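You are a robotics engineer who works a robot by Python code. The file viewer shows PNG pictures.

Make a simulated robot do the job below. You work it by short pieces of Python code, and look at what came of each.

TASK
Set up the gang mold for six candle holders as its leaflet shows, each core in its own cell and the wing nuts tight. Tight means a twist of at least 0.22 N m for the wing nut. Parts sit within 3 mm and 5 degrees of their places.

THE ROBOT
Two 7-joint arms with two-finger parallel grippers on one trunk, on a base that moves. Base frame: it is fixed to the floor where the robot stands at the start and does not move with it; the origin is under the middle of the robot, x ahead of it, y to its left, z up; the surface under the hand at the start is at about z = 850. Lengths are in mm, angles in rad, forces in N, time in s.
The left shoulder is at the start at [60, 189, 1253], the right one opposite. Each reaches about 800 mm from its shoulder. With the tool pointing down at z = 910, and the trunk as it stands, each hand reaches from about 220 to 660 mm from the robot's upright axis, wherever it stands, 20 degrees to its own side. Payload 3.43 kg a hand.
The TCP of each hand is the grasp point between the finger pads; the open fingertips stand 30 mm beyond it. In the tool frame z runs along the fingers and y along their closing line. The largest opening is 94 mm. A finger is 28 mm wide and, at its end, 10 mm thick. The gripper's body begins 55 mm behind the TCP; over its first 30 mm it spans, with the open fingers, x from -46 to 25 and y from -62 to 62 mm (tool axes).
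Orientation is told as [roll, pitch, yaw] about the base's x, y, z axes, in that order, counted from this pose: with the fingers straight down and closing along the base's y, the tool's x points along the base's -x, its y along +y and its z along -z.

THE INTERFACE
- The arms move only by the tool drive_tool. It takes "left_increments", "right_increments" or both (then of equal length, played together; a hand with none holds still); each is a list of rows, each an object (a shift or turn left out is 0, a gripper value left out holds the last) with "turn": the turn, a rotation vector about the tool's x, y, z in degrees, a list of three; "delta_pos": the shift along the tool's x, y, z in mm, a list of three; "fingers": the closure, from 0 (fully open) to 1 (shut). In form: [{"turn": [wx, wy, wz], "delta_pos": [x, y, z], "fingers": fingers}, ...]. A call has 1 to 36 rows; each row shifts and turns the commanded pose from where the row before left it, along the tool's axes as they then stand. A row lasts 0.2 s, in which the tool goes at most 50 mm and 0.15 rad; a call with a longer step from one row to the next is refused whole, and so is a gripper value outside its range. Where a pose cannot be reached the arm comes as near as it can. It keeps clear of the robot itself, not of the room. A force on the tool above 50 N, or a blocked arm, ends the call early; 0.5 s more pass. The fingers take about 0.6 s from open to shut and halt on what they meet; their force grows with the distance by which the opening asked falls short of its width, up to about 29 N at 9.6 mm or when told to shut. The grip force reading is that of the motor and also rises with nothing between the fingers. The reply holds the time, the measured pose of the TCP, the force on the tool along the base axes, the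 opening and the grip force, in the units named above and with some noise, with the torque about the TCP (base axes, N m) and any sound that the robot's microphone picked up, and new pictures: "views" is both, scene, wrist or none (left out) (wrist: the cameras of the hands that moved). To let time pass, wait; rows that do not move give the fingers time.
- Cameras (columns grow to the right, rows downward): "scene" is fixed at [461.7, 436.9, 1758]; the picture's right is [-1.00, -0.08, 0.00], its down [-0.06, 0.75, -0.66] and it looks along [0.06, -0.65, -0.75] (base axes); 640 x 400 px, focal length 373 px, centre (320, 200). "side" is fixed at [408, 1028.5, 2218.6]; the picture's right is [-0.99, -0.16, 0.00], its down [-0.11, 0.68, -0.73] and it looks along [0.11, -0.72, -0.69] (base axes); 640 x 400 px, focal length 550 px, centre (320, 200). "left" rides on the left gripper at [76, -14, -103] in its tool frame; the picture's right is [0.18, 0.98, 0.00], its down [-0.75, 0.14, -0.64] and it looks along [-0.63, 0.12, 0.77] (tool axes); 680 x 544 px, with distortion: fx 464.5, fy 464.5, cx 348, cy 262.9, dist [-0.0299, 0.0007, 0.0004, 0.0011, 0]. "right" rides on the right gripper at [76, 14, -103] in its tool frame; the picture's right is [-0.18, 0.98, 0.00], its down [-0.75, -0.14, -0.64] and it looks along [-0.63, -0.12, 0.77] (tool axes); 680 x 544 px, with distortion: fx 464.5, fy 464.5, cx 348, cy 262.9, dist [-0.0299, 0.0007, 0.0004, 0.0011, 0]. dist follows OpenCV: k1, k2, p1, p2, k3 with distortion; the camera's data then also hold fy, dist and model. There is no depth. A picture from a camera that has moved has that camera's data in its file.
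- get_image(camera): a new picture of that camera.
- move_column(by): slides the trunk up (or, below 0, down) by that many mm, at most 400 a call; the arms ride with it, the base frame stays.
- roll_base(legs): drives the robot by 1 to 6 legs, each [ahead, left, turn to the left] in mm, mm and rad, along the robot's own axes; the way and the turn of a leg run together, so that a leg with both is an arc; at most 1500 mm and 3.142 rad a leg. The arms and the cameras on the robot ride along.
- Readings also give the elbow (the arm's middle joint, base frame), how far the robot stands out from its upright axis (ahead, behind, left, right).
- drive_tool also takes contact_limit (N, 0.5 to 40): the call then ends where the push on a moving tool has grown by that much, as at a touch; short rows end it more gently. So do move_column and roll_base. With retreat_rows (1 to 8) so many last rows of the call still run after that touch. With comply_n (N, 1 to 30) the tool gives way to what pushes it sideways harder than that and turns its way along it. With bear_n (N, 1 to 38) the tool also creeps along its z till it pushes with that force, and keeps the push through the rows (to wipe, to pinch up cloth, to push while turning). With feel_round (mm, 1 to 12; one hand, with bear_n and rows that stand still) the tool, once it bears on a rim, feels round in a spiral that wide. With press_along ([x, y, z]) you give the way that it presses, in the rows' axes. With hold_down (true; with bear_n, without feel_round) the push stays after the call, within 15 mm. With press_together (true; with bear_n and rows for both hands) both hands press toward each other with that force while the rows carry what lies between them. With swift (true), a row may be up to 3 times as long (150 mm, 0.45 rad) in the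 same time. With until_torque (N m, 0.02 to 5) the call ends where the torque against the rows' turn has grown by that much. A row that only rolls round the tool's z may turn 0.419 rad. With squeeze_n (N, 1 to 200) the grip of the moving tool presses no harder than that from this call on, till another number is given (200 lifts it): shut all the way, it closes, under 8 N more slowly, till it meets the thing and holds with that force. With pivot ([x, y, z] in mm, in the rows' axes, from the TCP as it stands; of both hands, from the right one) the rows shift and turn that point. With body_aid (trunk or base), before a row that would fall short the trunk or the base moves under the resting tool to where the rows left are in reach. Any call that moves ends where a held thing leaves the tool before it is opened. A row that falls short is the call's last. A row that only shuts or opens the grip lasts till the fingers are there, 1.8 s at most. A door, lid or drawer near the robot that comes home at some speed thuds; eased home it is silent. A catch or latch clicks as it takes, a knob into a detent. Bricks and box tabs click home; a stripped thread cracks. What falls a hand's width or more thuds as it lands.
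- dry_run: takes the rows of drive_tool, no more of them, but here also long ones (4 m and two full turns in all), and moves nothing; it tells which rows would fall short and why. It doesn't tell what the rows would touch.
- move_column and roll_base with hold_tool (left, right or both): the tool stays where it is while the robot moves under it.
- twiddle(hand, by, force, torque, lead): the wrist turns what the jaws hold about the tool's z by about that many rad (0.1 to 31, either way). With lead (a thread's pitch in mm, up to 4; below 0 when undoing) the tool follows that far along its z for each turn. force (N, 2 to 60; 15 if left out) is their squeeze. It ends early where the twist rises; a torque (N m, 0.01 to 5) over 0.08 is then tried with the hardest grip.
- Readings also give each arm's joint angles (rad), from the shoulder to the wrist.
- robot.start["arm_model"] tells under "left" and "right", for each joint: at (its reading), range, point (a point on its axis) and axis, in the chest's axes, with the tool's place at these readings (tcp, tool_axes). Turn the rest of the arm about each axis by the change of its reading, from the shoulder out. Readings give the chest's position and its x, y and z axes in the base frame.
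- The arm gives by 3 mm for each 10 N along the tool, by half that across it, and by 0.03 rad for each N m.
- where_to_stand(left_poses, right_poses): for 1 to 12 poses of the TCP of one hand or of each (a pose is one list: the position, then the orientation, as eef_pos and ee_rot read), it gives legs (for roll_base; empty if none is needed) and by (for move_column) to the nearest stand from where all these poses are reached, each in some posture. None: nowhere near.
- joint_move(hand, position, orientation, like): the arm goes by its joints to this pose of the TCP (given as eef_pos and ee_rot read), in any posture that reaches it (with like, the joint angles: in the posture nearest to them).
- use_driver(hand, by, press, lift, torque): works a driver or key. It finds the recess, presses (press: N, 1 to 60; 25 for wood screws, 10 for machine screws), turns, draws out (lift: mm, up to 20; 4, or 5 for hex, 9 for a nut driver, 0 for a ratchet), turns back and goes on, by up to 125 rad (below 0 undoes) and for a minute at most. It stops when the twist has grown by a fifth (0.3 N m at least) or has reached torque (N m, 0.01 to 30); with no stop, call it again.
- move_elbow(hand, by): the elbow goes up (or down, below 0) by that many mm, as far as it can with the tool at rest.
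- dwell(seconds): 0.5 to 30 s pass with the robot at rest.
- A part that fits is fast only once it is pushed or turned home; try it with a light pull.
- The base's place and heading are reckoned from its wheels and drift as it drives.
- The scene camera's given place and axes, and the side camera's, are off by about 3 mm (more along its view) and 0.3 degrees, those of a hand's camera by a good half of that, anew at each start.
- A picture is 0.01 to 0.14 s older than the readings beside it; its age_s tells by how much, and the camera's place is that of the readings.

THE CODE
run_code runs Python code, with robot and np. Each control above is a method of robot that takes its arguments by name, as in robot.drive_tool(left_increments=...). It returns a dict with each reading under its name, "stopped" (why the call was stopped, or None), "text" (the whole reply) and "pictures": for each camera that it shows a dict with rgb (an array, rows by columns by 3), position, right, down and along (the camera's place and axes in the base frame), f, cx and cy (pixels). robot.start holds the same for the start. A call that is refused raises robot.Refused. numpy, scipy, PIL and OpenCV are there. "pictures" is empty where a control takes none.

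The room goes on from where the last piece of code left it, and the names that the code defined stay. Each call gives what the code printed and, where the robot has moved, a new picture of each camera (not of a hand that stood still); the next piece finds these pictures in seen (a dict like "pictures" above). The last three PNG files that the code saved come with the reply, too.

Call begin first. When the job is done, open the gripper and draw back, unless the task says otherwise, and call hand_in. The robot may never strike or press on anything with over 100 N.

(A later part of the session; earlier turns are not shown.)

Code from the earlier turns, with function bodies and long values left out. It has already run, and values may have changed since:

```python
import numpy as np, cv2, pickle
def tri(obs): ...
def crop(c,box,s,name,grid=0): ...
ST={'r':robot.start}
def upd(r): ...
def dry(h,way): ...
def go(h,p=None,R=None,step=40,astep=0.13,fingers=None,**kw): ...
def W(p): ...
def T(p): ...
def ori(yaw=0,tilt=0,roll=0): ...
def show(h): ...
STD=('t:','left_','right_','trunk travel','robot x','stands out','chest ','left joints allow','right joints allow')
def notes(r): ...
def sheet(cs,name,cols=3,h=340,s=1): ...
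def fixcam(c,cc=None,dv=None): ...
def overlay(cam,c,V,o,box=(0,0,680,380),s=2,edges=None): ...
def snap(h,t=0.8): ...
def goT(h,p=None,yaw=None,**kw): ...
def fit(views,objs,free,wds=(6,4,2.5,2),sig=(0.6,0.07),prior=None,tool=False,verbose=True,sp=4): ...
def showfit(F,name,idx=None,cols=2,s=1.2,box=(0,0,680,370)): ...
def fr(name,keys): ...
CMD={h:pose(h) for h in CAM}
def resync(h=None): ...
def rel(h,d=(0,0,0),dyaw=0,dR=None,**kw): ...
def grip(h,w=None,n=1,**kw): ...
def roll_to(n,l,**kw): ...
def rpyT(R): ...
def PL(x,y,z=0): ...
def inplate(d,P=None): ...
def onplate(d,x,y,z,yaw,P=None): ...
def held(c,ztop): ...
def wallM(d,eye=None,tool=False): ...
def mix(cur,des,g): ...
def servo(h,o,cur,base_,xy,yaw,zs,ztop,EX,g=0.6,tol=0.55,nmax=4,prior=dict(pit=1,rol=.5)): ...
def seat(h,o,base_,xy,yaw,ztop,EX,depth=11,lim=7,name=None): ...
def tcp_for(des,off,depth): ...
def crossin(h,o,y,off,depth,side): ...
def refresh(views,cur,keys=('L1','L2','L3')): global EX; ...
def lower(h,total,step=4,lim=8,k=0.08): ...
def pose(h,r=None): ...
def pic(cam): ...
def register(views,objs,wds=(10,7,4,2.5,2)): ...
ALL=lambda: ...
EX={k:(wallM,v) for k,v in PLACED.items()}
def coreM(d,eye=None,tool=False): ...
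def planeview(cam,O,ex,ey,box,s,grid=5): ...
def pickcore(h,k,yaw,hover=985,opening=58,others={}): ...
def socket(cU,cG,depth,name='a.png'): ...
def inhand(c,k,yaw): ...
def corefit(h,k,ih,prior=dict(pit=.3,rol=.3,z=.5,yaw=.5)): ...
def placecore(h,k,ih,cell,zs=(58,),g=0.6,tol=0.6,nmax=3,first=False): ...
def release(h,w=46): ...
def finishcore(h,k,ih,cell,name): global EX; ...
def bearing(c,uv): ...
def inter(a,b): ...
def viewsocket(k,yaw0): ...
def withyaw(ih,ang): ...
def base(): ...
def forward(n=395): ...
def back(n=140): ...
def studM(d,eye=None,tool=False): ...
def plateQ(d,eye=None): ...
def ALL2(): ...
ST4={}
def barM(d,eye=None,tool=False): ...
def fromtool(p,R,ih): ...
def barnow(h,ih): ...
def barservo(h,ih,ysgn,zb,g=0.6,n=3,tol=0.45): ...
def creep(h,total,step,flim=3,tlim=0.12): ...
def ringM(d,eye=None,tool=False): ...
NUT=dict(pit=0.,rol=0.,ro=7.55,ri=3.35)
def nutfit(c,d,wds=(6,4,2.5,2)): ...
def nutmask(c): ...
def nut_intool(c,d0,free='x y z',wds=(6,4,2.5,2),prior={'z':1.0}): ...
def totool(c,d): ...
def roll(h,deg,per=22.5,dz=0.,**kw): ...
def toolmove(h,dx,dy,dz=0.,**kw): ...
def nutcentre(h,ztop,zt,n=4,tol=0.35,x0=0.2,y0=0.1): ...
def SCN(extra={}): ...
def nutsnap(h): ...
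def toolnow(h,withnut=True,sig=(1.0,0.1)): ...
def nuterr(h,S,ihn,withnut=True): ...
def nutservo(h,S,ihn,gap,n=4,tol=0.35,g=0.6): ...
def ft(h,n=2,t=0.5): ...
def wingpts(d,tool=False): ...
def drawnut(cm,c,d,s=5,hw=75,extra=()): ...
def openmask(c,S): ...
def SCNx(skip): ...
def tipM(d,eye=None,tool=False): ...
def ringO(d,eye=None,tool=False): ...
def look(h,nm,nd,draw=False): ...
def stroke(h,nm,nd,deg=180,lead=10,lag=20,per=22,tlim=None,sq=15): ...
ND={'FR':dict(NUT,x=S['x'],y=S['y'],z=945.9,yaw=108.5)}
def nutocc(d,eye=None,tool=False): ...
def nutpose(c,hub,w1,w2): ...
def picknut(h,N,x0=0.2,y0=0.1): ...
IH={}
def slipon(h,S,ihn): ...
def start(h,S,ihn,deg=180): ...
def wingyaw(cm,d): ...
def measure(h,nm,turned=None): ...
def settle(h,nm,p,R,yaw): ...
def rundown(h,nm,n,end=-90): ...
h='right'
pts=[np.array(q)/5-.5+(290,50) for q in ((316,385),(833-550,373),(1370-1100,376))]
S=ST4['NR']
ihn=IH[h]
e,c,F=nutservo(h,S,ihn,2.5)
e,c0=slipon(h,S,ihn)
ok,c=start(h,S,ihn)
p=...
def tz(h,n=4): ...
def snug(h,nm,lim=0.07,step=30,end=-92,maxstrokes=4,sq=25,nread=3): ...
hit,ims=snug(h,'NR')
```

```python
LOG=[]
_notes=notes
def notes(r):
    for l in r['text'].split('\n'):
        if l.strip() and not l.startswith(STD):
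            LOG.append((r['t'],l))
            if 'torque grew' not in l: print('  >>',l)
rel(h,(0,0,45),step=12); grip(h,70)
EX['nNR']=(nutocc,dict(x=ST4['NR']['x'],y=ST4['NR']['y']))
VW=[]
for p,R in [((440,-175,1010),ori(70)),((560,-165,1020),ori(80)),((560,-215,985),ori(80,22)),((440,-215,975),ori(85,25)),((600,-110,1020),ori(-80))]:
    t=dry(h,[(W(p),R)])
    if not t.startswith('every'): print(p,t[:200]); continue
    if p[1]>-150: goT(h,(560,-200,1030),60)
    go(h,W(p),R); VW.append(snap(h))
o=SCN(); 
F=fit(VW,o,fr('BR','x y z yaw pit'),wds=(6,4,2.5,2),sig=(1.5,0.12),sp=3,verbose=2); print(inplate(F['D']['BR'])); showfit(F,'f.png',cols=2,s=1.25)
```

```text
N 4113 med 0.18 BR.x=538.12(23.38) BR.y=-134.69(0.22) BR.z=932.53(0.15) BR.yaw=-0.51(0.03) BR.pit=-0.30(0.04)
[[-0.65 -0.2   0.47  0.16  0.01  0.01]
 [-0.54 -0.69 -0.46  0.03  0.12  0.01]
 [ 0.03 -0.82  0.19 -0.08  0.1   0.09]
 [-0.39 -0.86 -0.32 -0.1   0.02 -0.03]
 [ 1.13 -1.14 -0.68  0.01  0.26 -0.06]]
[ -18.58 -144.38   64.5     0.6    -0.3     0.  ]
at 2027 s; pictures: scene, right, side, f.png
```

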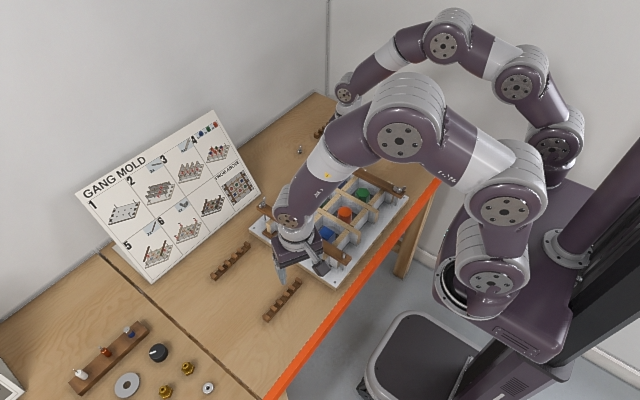

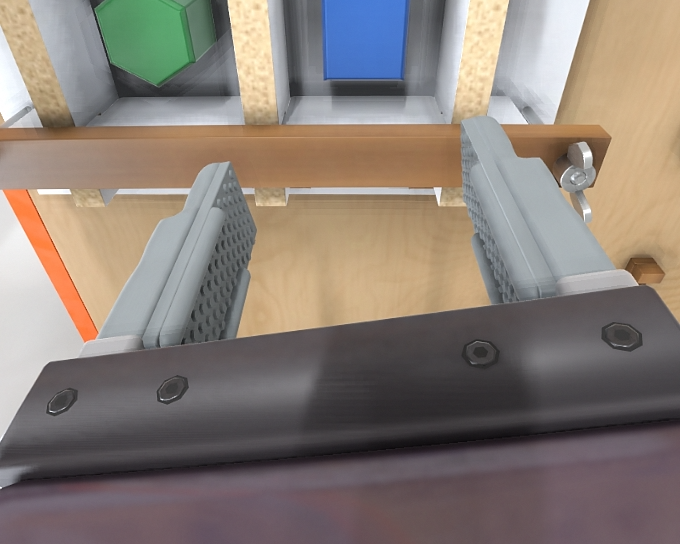

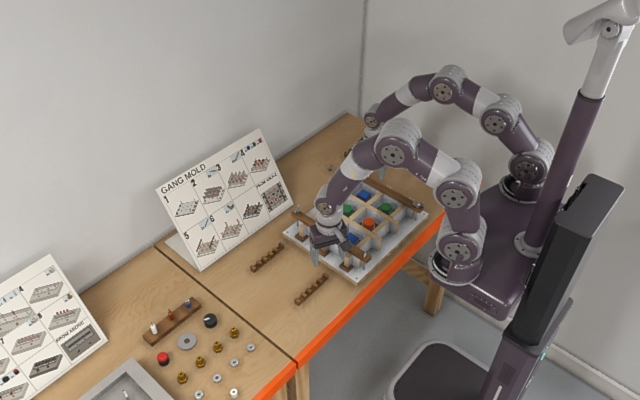

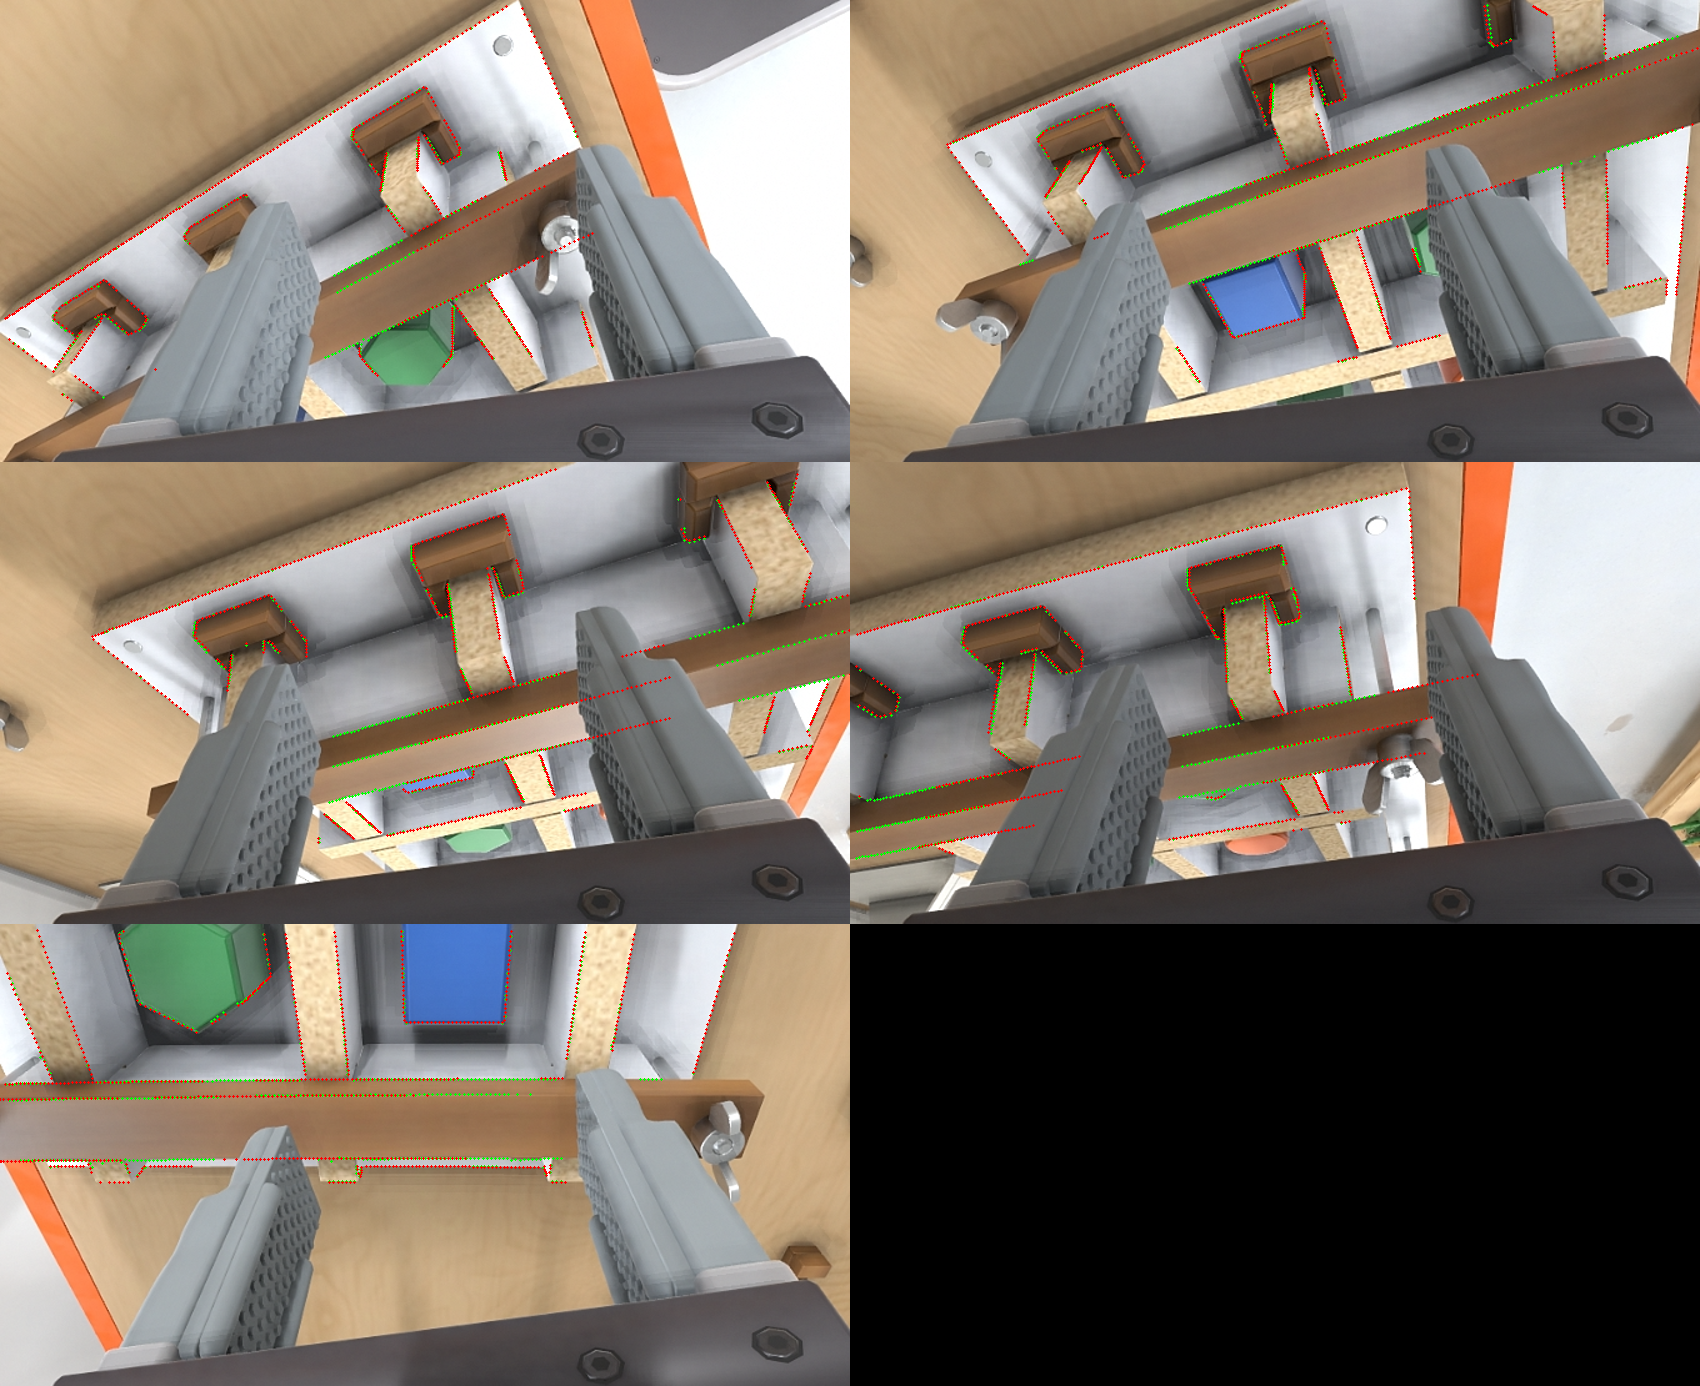

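```python
p=PL(-0.1,-144.2,64.6); EX['BR']=(barM,dict(F['D']['BR'],x=float(p[0]),y=float(p[1]),z=float(p[2])))
def SCNx(skip):
    o=SCN(); o.pop(skip); o.pop('n'+skip,None)
    # the bars may shift: use them only as things that hide edges
    for b in ('BR','BL'): o[b]=(barO,o[b][1])
    return o
def barO(d,eye=None,tool=False):
    V,pc,ln=barM(dict(d,w=d['w']+3,L=d['L']+3),eye,tool); return V,pc,[]
def rebase(n):
    goT('right',(base()[0]+410,-170,1040),30); goT('left',(base()[0]+410,170,1040),-30)
    roll_to(n,0)
    goT('right',(530,-170,1040),30); goT('left',(530,170,1040),-30)
    o=SCN()
    for b in ('BR','BL'): o[b]=(barO,o[b][1])
    register([nutsnap('left'),nutsnap('right')],o); print(base())
def goto_nut(h,nm):
    S=ST4[nm]; nd=ND[nm]; y=(nd['yaw']-8-15)%180+15
    if y>140: y-=180
    goT(h,(S['x'],S['y'],1020),y); grip(h,54); goT(h,(S['x'],S['y'],995),step=12)
    p,R,d,cm,c=look(h,nm,nd); e=p-np.array([S['x'],S['y'],nd['z']+22.3]); print('above',nm,e)
    assert np.abs(e[:2]).max()<5
    rel(h,-e,step=8,contact_limit=5)
rebase(150); goT('left',(500,300,1050),-30)
h='right'; goto_nut(h,'FR'); p,R,I=measure(h,'FR'); I.save('f.png'); print(p)
```

```text
base [151.03   0.8   -0.88] None
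register: med 0.22 N 861 yaw 0.15 shift [0.12 0.17 0.35] scatter [0.37 0.57 0.29]
[151.15  -0.09  -0.73]
above FR [ 0.44 -0.3  29.1 ]
  FR wings 107 total 0 z 943.80 (seen 943.68) score 6.2/3.1
[ 699.   -137.18  965.34]
at 2046 s; pictures: scene, right, left, side, f.png
```

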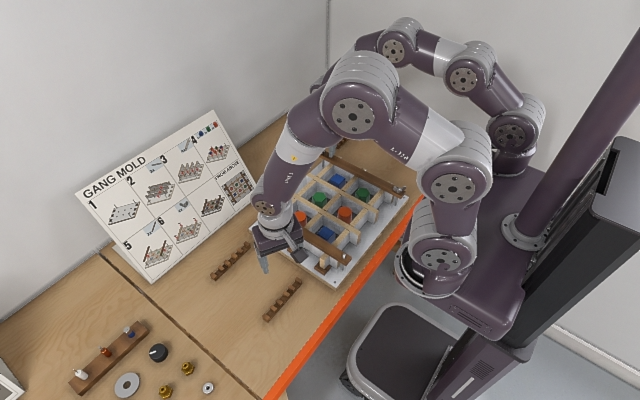

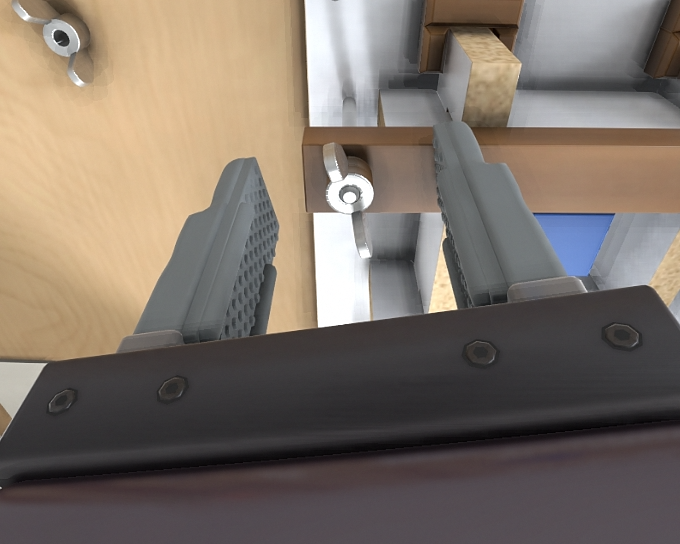

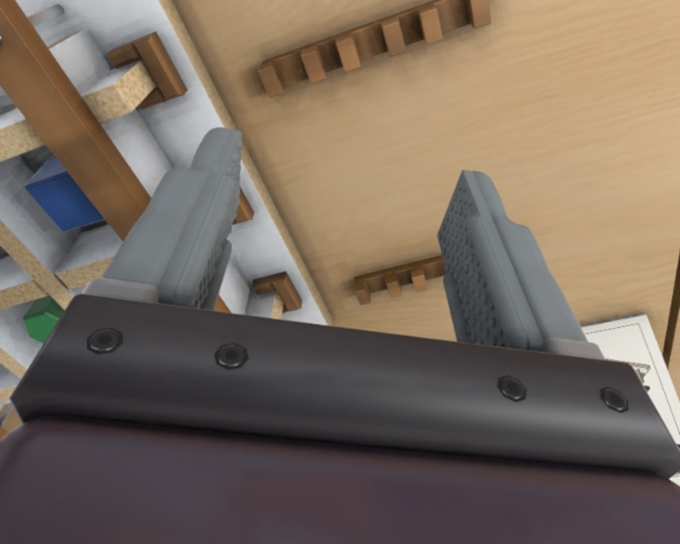

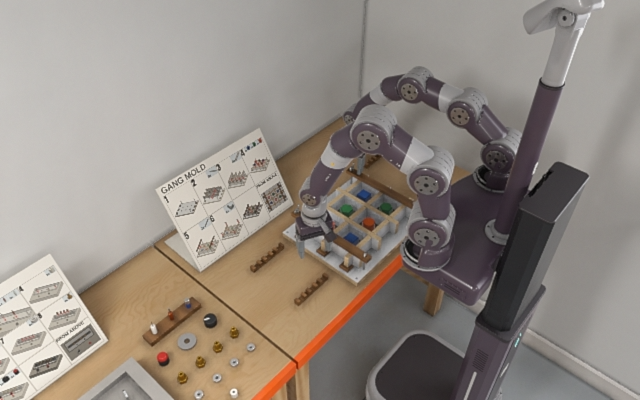

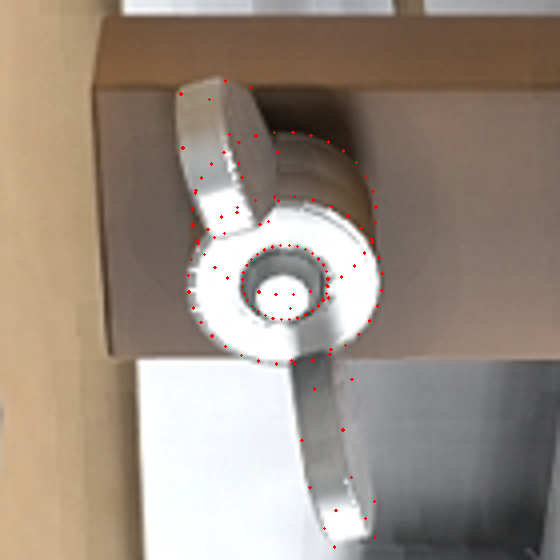

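```python
def turnlog(h,nm,lim,end=-92,step=10,sq=200,guard=0.2,lead=8):
    p,R,I=measure(h,nm); y0=ND[nm]['yaw']-lead
    settle(h,nm,p,R,y0); Fz,tz0=ft(h,4); grip(h,None,squeeze_n=sq); log=[]; hit=False
    while True:
        y=rpyT(CMD[h][1])[2]
        if y<end+2: break
        r=roll(h,min(step,y-end),per=2.5,until_torque=guard); Fq,tq=ft(h,2)
        log.append((rpyT(pose(h)[1])[2],tq[2],np.linalg.norm(Fq),ST['r'][h+'_width']))
        if r['stopped'] or tq[2]>lim: hit=True; break
    print('zero',tz0.round(3)); print(' '.join('%.0f:%.2f'%l[:2] for l in log)); print('Fmax %.1f'%max(l[2] for l in log),'w',log[-1][3],'hit',hit)
    return hit,y0
def letgo(h,nm,y0,back=False):
    yend=rpyT(pose(h)[1])[2]; grip(h,54)
    if back: roll(h,-180)
    return measure(h,nm,max(0,y0-yend-10))
hit,y0=turnlog(h,'FR',0.12)
p,R,I=letgo(h,'FR',y0,back=not hit); I.save('f.png')
```

```text
FR wings 107 total 0 z 943.80 (seen 943.86) score 6.1/3.1
zero [-0.01  0.01 -0.  ]
91:-0.01 81:0.06 70:-0.04 61:0.02 50:-0.01 40:0.03 30:-0.01 21:0.01 10:0.04 0:0.00 -9:0.03 -19:0.03 -29:0.04 -40:0.03 -49:0.00 -59:0.01 -69:0.02 -80:0.02 -89:-0.01 -92:0.01
Fmax 5.0 w 13.3 hit False
  FR wings 108 total 179 z 943.30 (seen 943.67) score 6.8/3.6
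at 2096 s; pictures: scene, right, side, f.png
```

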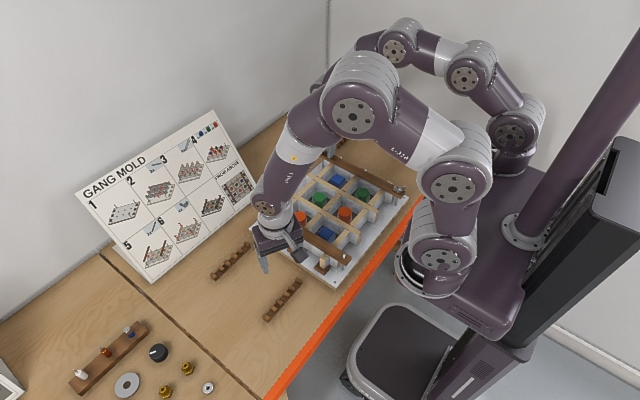

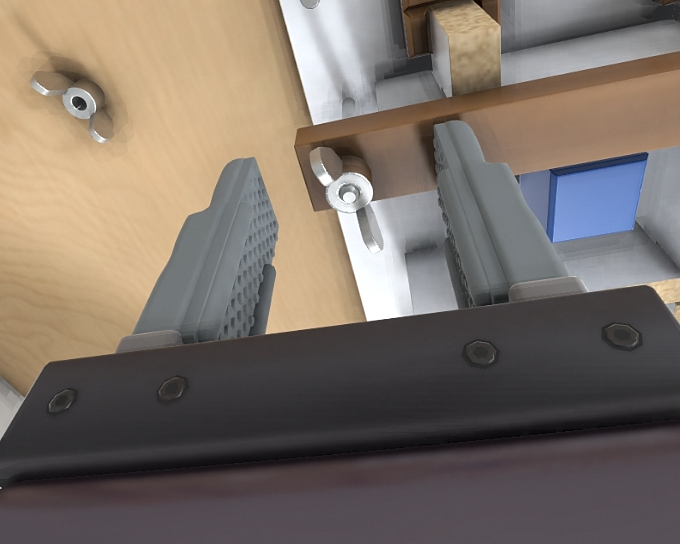

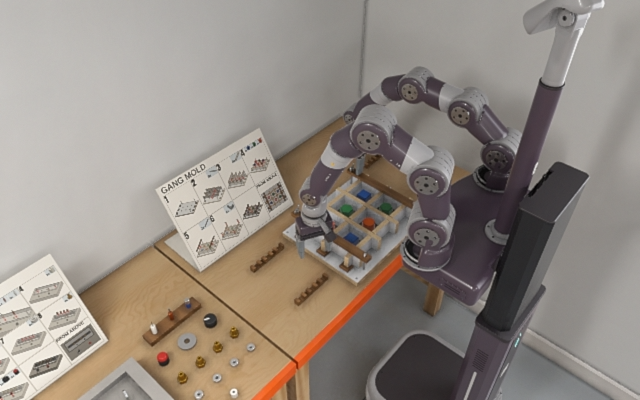

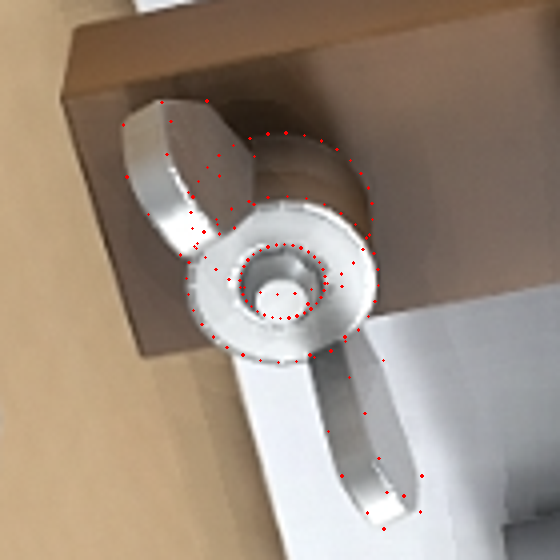

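```python
for k in range(4):
    hit,y0=turnlog(h,'FR',0.12,step=15)
    if hit: break
    p,R,I=letgo(h,'FR',y0,back=True)
print(hit,ft(h,4)); show(h); c=snap(h); crop(c,(260,80,440,280),4,'f.png')
```

```text
FR wings 108 total 179 z 943.30 (seen 943.66) score 6.7/3.6
zero [ 0.01 -0.   -0.01]
85:0.00 70:-0.03 55:-0.01 40:-0.01 26:0.01 11:0.01 -5:-0.01 -20:0.03 -35:0.07 -50:0.04 -64:0.01 -80:0.03 -92:0.04
Fmax 3.9 w 13.1 hit False
  FR wings 108 total 359 z 942.80 (seen 943.30) score 6.5/3.7
  FR wings 108 total 359 z 942.80 (seen 943.31) score 6.8/3.6
zero [0.01 0.01 0.01]
85:0.02 71:0.06 56:0.01 41:0.04 26:0.03 10:0.05 -5:0.05 -19:0.07 -35:0.06 -50:0.07 -65:0.04 -80:0.08 -92:0.06
Fmax 4.5 w 13.4 hit False
  FR wings 108 total 539 z 942.30 (seen 942.66) score 6.7/3.6
  FR wings 108 total 539 z 942.30 (seen 942.64) score 6.9/3.4
STOP: stopped in row 3 (right hand): the torque grew by the amount asked; the commanded pose is now the measured one
zero [ 0.01  0.01 -0.01]
85:0.06 70:0.08 69:0.07
Fmax 2.8 w 13.2 hit True
True (array([-0.28,  0.86,  0.03]), array([0.07, 0.12, 0.04]))
right T [ 697.74 -137.2   966.3 ] rpyT [ 0.06 -0.23 69.11] F [-0.05  2.19  0.1 ] tq [0.03 0.01 0.07] w 13.2 g 28.8 q [-0.11  0.92  0.38  1.13  0.01  0.71 -1.11]
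at 2192 s; pictures: scene, right, side, f.png
```

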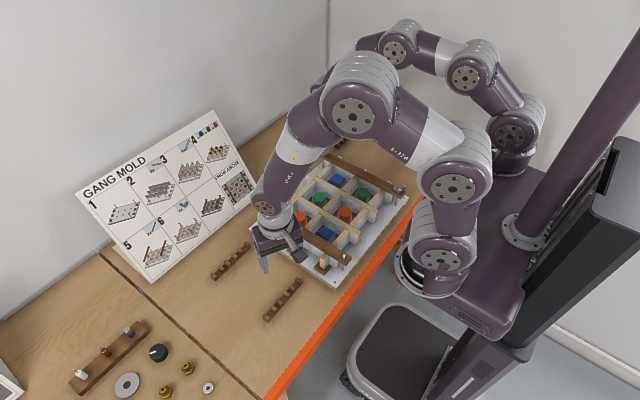

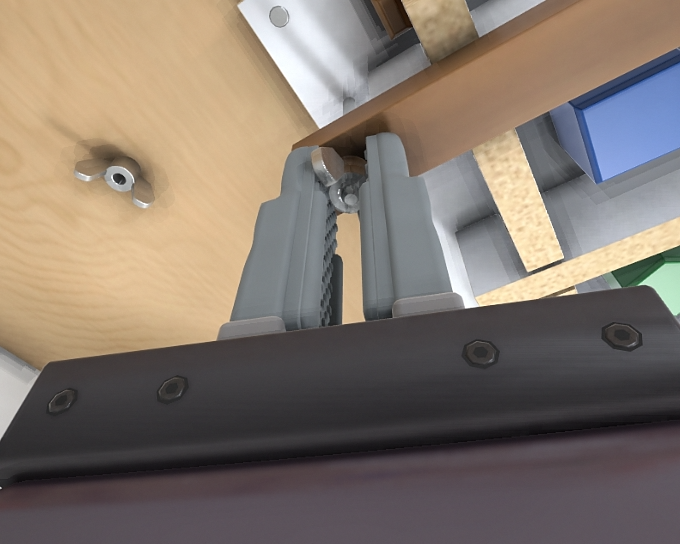

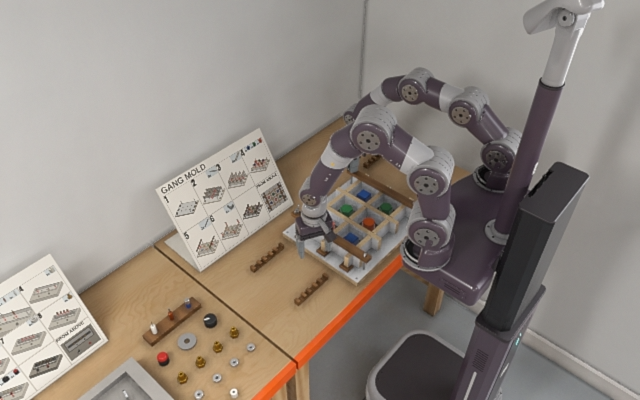

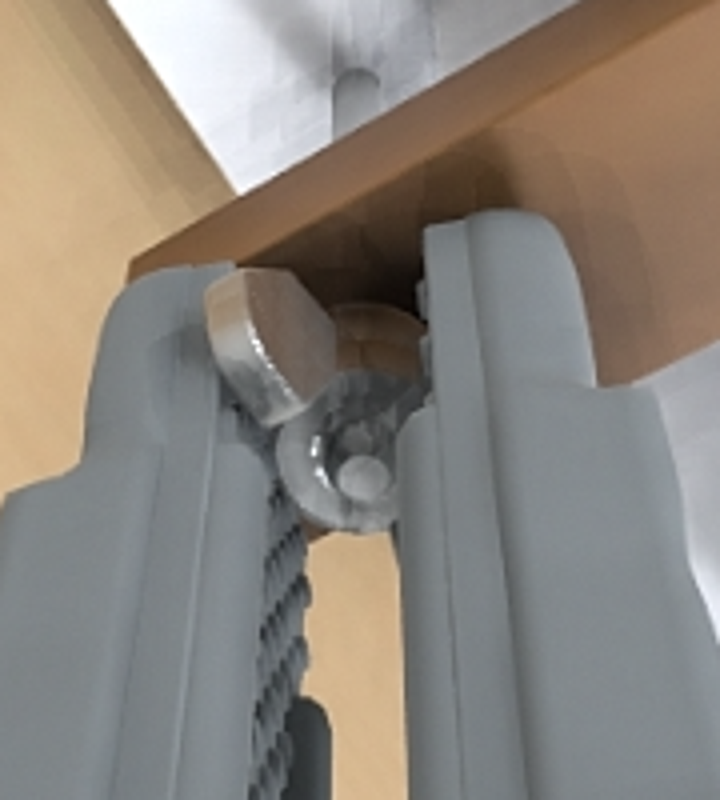

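```python
def tighten(h,target=0.33,step=0.7,maxn=40):
    log=[]
    for i in range(maxn):
        r=upd(robot.drive_tool(**{h+'_increments':[{'turn':[0,0,step]}]})); notes(r)
        Fq,tq=ft(h,3); log.append((rpyT(pose(h)[1])[2],tq[2],np.linalg.norm(Fq),ST['r'][h+'_width']))
        if r['stopped'] or tq[2]>target or np.linalg.norm(Fq)>15: break
    resync(h)
    for l in log: print('yaw %.1f tq %.3f F %.1f w %.1f'%l)
    return log
log=tighten(h,0.30,0.7,16); print(ft(h,6)); c=snap(h); crop(c,(260,80,440,280),4,'f.png')
```

```text
yaw 69.0 tq 0.217 F 2.7 w 13.2
yaw 68.4 tq 0.403 F 3.6 w 13.1
(array([ 3.77, -0.08,  0.01]), array([0.03, 0.09, 0.34]))
at 2199 s; pictures: scene, side, f.png
```

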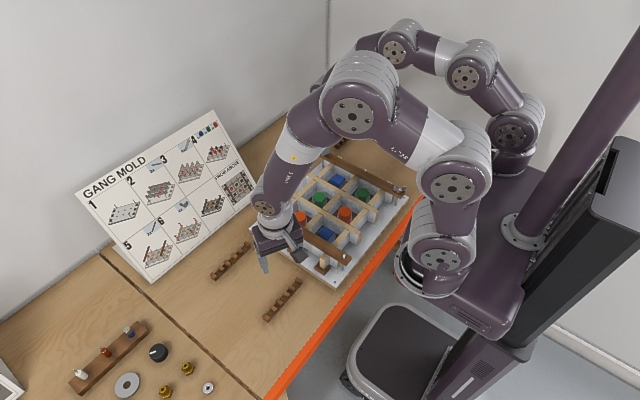

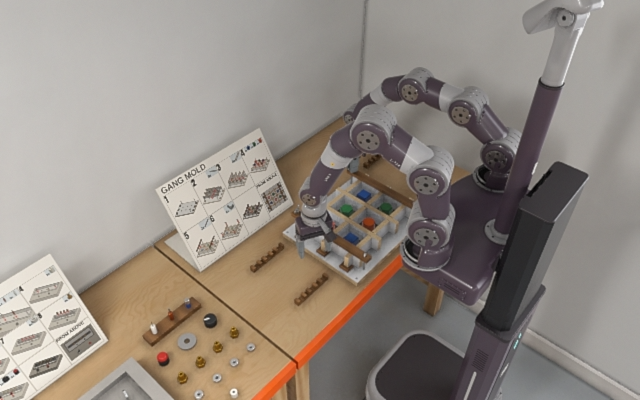

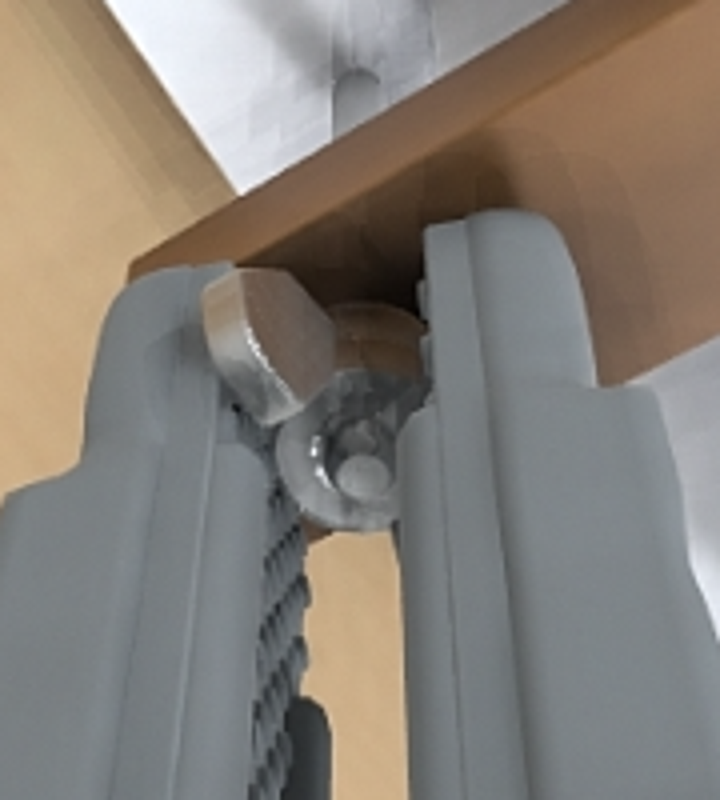

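```python
for k in range(4): print(ft(h,4)[1].round(3))
print(LOG[-5:])
```

```text
[-0.04  0.05  0.33]
[-0.04  0.04  0.32]
[-0.05  0.01  0.35]
[-0.04 -0.01  0.34]
[(2187.7, 'stopped in row 3 (right hand): the torque grew by the amount asked; the commanded pose is now the measured one')]
at 2207 s; pictures: scene, side
```

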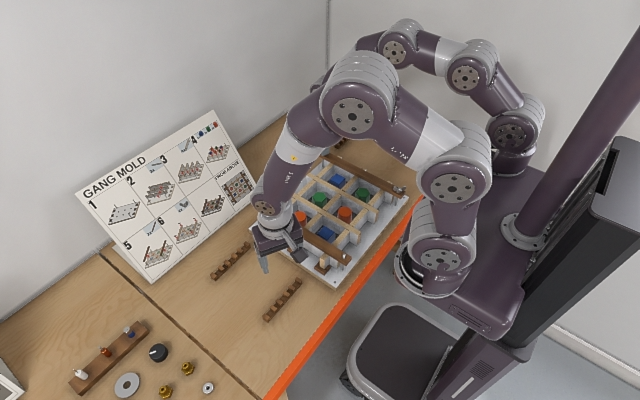

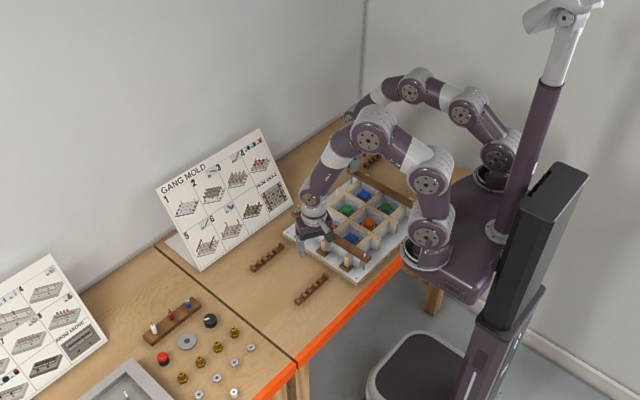

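```python
p,R,I=letgo(h,'FR',100); I.save('g.png')
rel(h,(0,0,45),step=12); goT(h,(660,-150,1040),0)
forward(395)
goT('right',(700,-380,1045),0)
print(dry('left',[(W((700,0,1040)),ori(-68)),(W((815,-155,930)),None),(W((820,-162,882)),None)]))
goT('left',(700,20,1040),-68); goT('left',(818,-155,925),-68); b=snap('left')
crop(b,(250,60,450,260),4,'f.png',grid=20)
```

```text
FR wings 89 total 558 z 942.25 (seen 942.98) score 7.0/3.0
base [384.87   1.99  -0.68] None
register: med 0.25 N 775 yaw 0.29 shift [ 4.98  1.38 -0.45] scatter [0.31 0.71 0.86]
[389.67   1.71  -0.38]
every row is in reach
at 2233 s; pictures: scene, right, left, side, g.png, f.png
```

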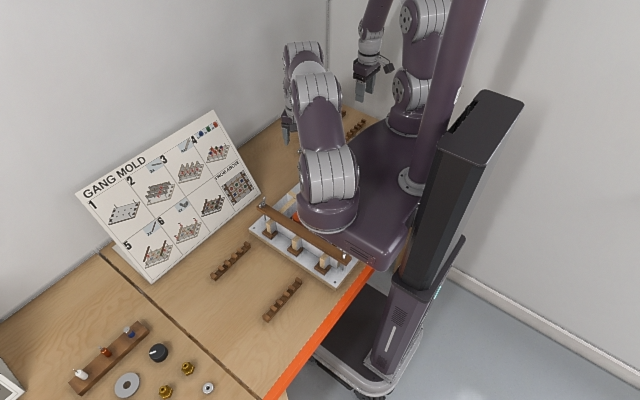

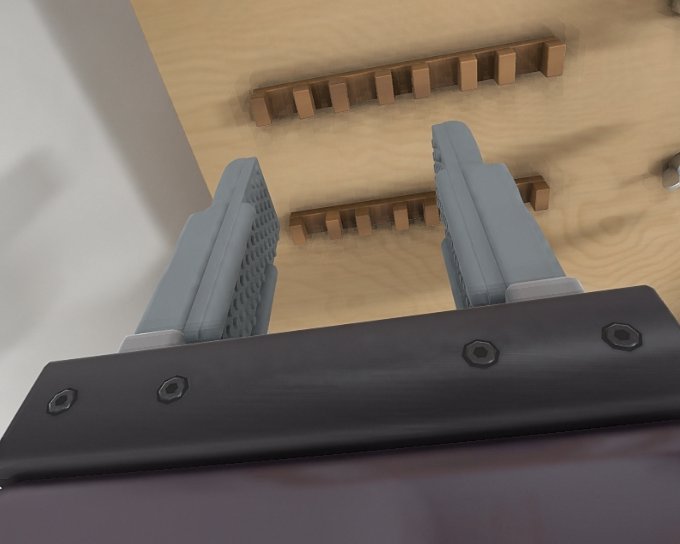

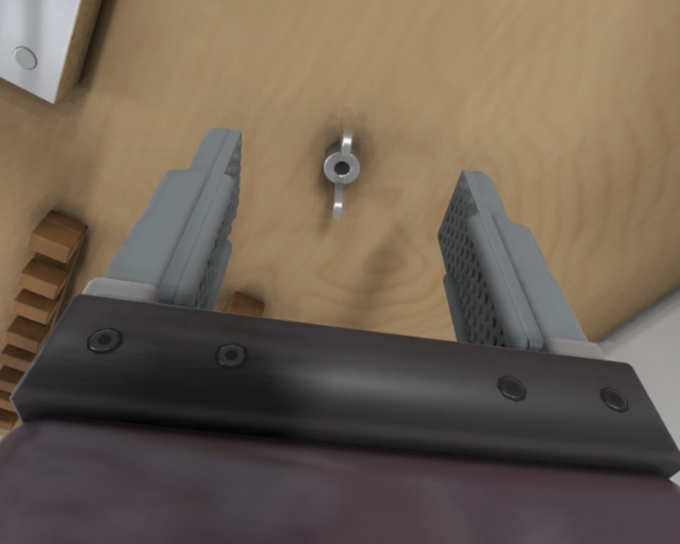

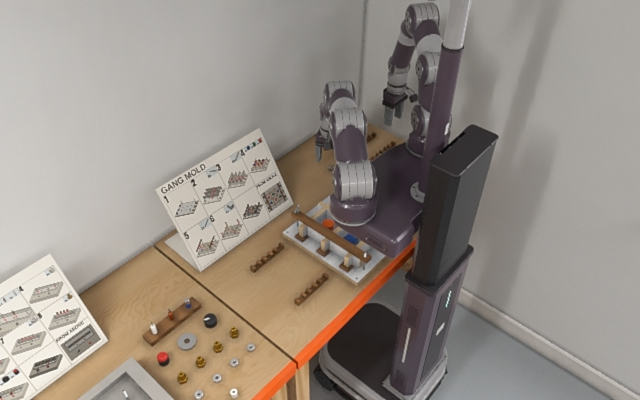

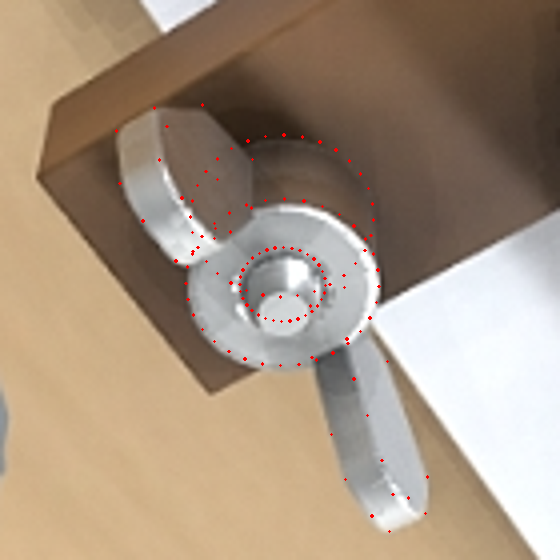

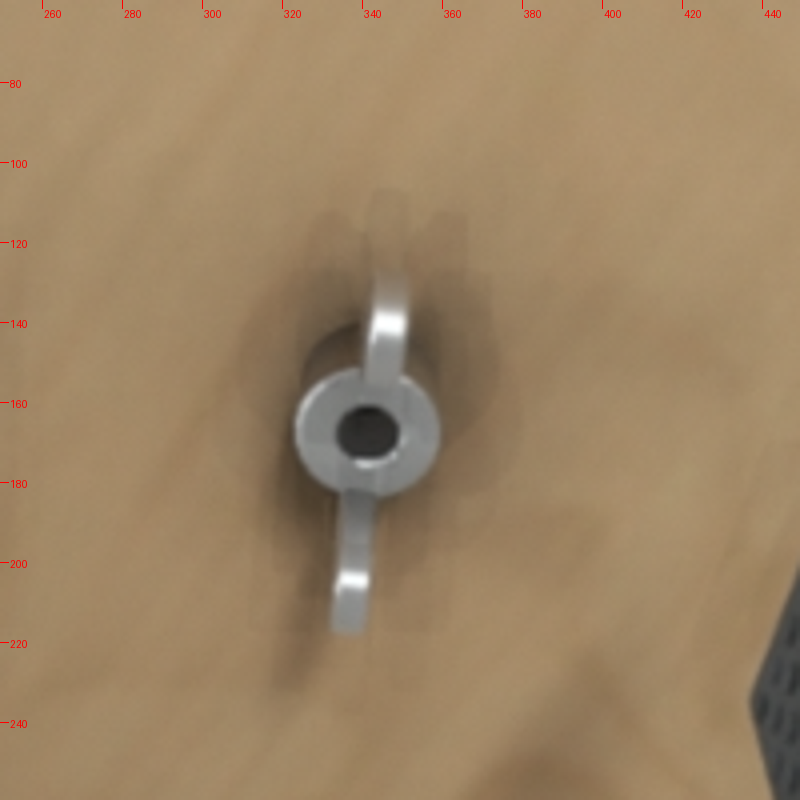

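```python
N3=nutpose(b,(341.4,167.3),(346.4,140),(336.4,215)); print(N3,wingyaw(fixcam(b),N3))
IH['left'],i2=picknut('left',N3,0.,0.); sheet(i2,'f.png',cols=2); print(IH['left'])
```

```text
{'pit': 0.0, 'rol': 0.0, 'ro': 7.55, 'ri': 3.35, 'x': 821.2878010448662, 'y': -162.99733347652463, 'z': 859.7, 'yaw': -64.64467040233677} (115.0, 6.22197216680379, 3.211138259790392)
N 63 med 0.21 n.x=-0.94(0.28) n.y=-0.49(0.08) n.z=-23.57(0.45)
N 63 med 0.24 n.x=-0.16(0.29) n.y=0.47(0.08) n.z=-22.97(0.45)
left T [ 821.95 -161.72  882.7 ] rpyT [ -0.23  -0.06 -64.5 ] F [-0.12  0.39  0.3 ] tq [ 0.01 -0.03  0.03] w 14.1 g 15.0 q [-0.75  1.21  0.34  0.88  0.01  0.71 -0.37]
left T [ 821.42 -162.39  896.9 ] rpyT [ -0.17  -0.17 -64.5 ] F [-0.57  0.36 -0.6 ] tq [-0.   -0.01  0.  ] w 14.1 g 14.7 q [-0.76  1.17  0.35  0.91  0.01  0.72 -0.37]
N 42 med 0.38 n.x=0.27(0.11) n.y=-0.14(0.10)
{'pit': 0.0, 'rol': 0.0, 'ro': 7.55, 'ri': 3.35, 'x': -0.1561627886009045, 'y': 0.05, 'z': -22.971216862431856, 'yaw': 0.0}
at 2242 s; pictures: scene, left, side, f.png
```

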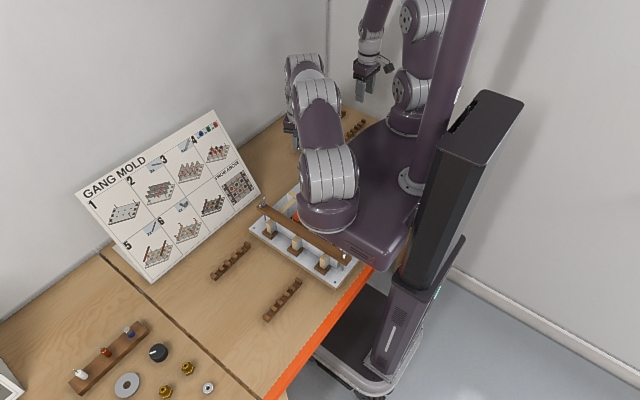

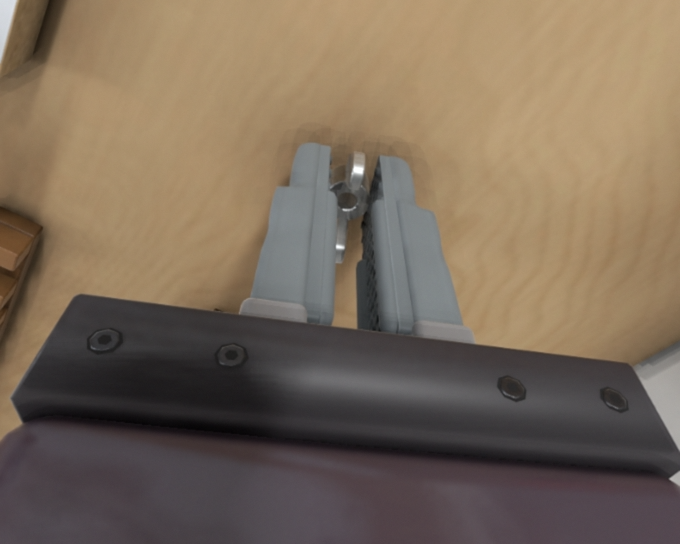

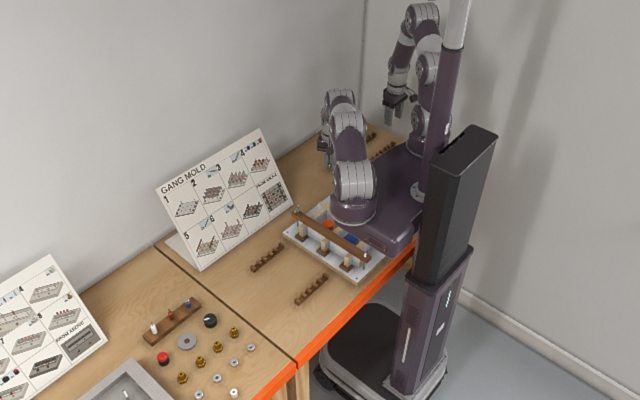

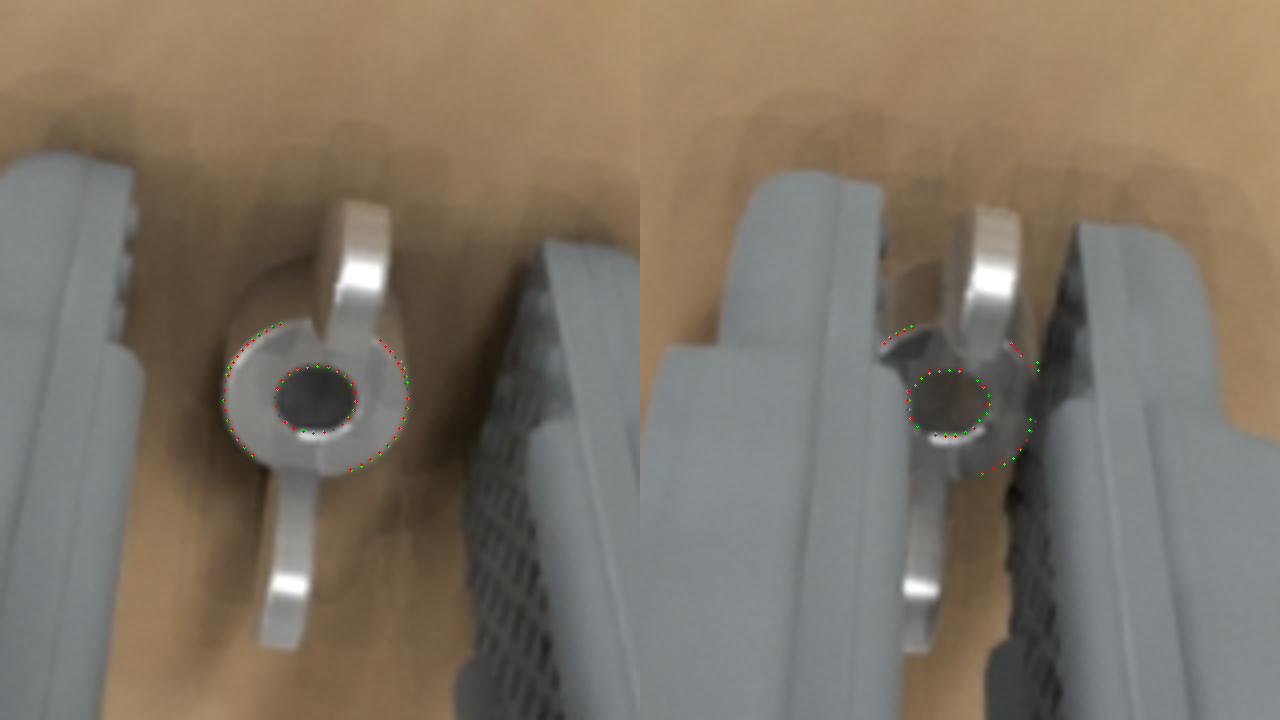

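```python
IH['left']['x']=0.0
goT('left',(815,-150,990),step=20); goT('left',(720,0,1040)); goT('left',(716,200,1045),-30)
goT('right',(740,-220,1045),0)
roll_to(70,0)
goT('right',(530,-170,1040),30); goT('left',(530,170,1040),-30)
o=SCN()
for b_ in ('BR','BL'): o[b_]=(barO,o[b_][1])
register([nutsnap('left'),snap('right')],o); print(base())
goT('right',(450,-300,1050),30)
h='left'; S=ST4['NL']; vs=[]
for y in (-85,0,88):
    t=dry(h,[(W((S['x'],S['y'],1022)),ori(y))]); assert t.startswith('every'),t
    goT(h,(S['x'],S['y'],1022),y,astep=0.1); vs.append(nutsnap(h))
F=fit(vs,SCN(),fr('NL','x y')+fr('BL','x y yaw'),wds=(6,4,2.5,2),sig=(1.5,0.12),sp=3,verbose=2); print(S,inplate(F['D']['BL']))
sheet([overlay(F['cams'][i],vs[i],F['V'],F['obs'][i],(290,50,400,180),5) for i in range(3)],'g.png',cols=3)
```

```text
base [78.08  1.03  0.02] None
register: med 0.21 N 889 yaw -0.40 shift [-4.03 -0.81 -0.82] scatter [0.11 0.12 0.42]
[74.18  3.56 -0.38]
N 1683 med 0.26 NL.x=420.21(0.13) NL.y=156.23(0.16) BL.x=561.39(0.11) BL.y=154.10(0.10) BL.yaw=-0.82(0.05)
[[-0.18  1.52 -0.71 -0.21  0.06 -0.08]
 [ 0.34  1.88  1.1   0.01 -0.   -0.09]
 [ 0.16  1.6   0.19  0.12  0.05  0.04]]
{'x': 420.1836384790913, 'y': 156.07408011060193, 'z': 945.7, 'r': 2.95, 'c': 1.0, 'z0': 915.0} [ -0.88 144.8   63.8    0.28   0.     0.  ]
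at 2269 s; pictures: scene, right, left, side, g.png
```

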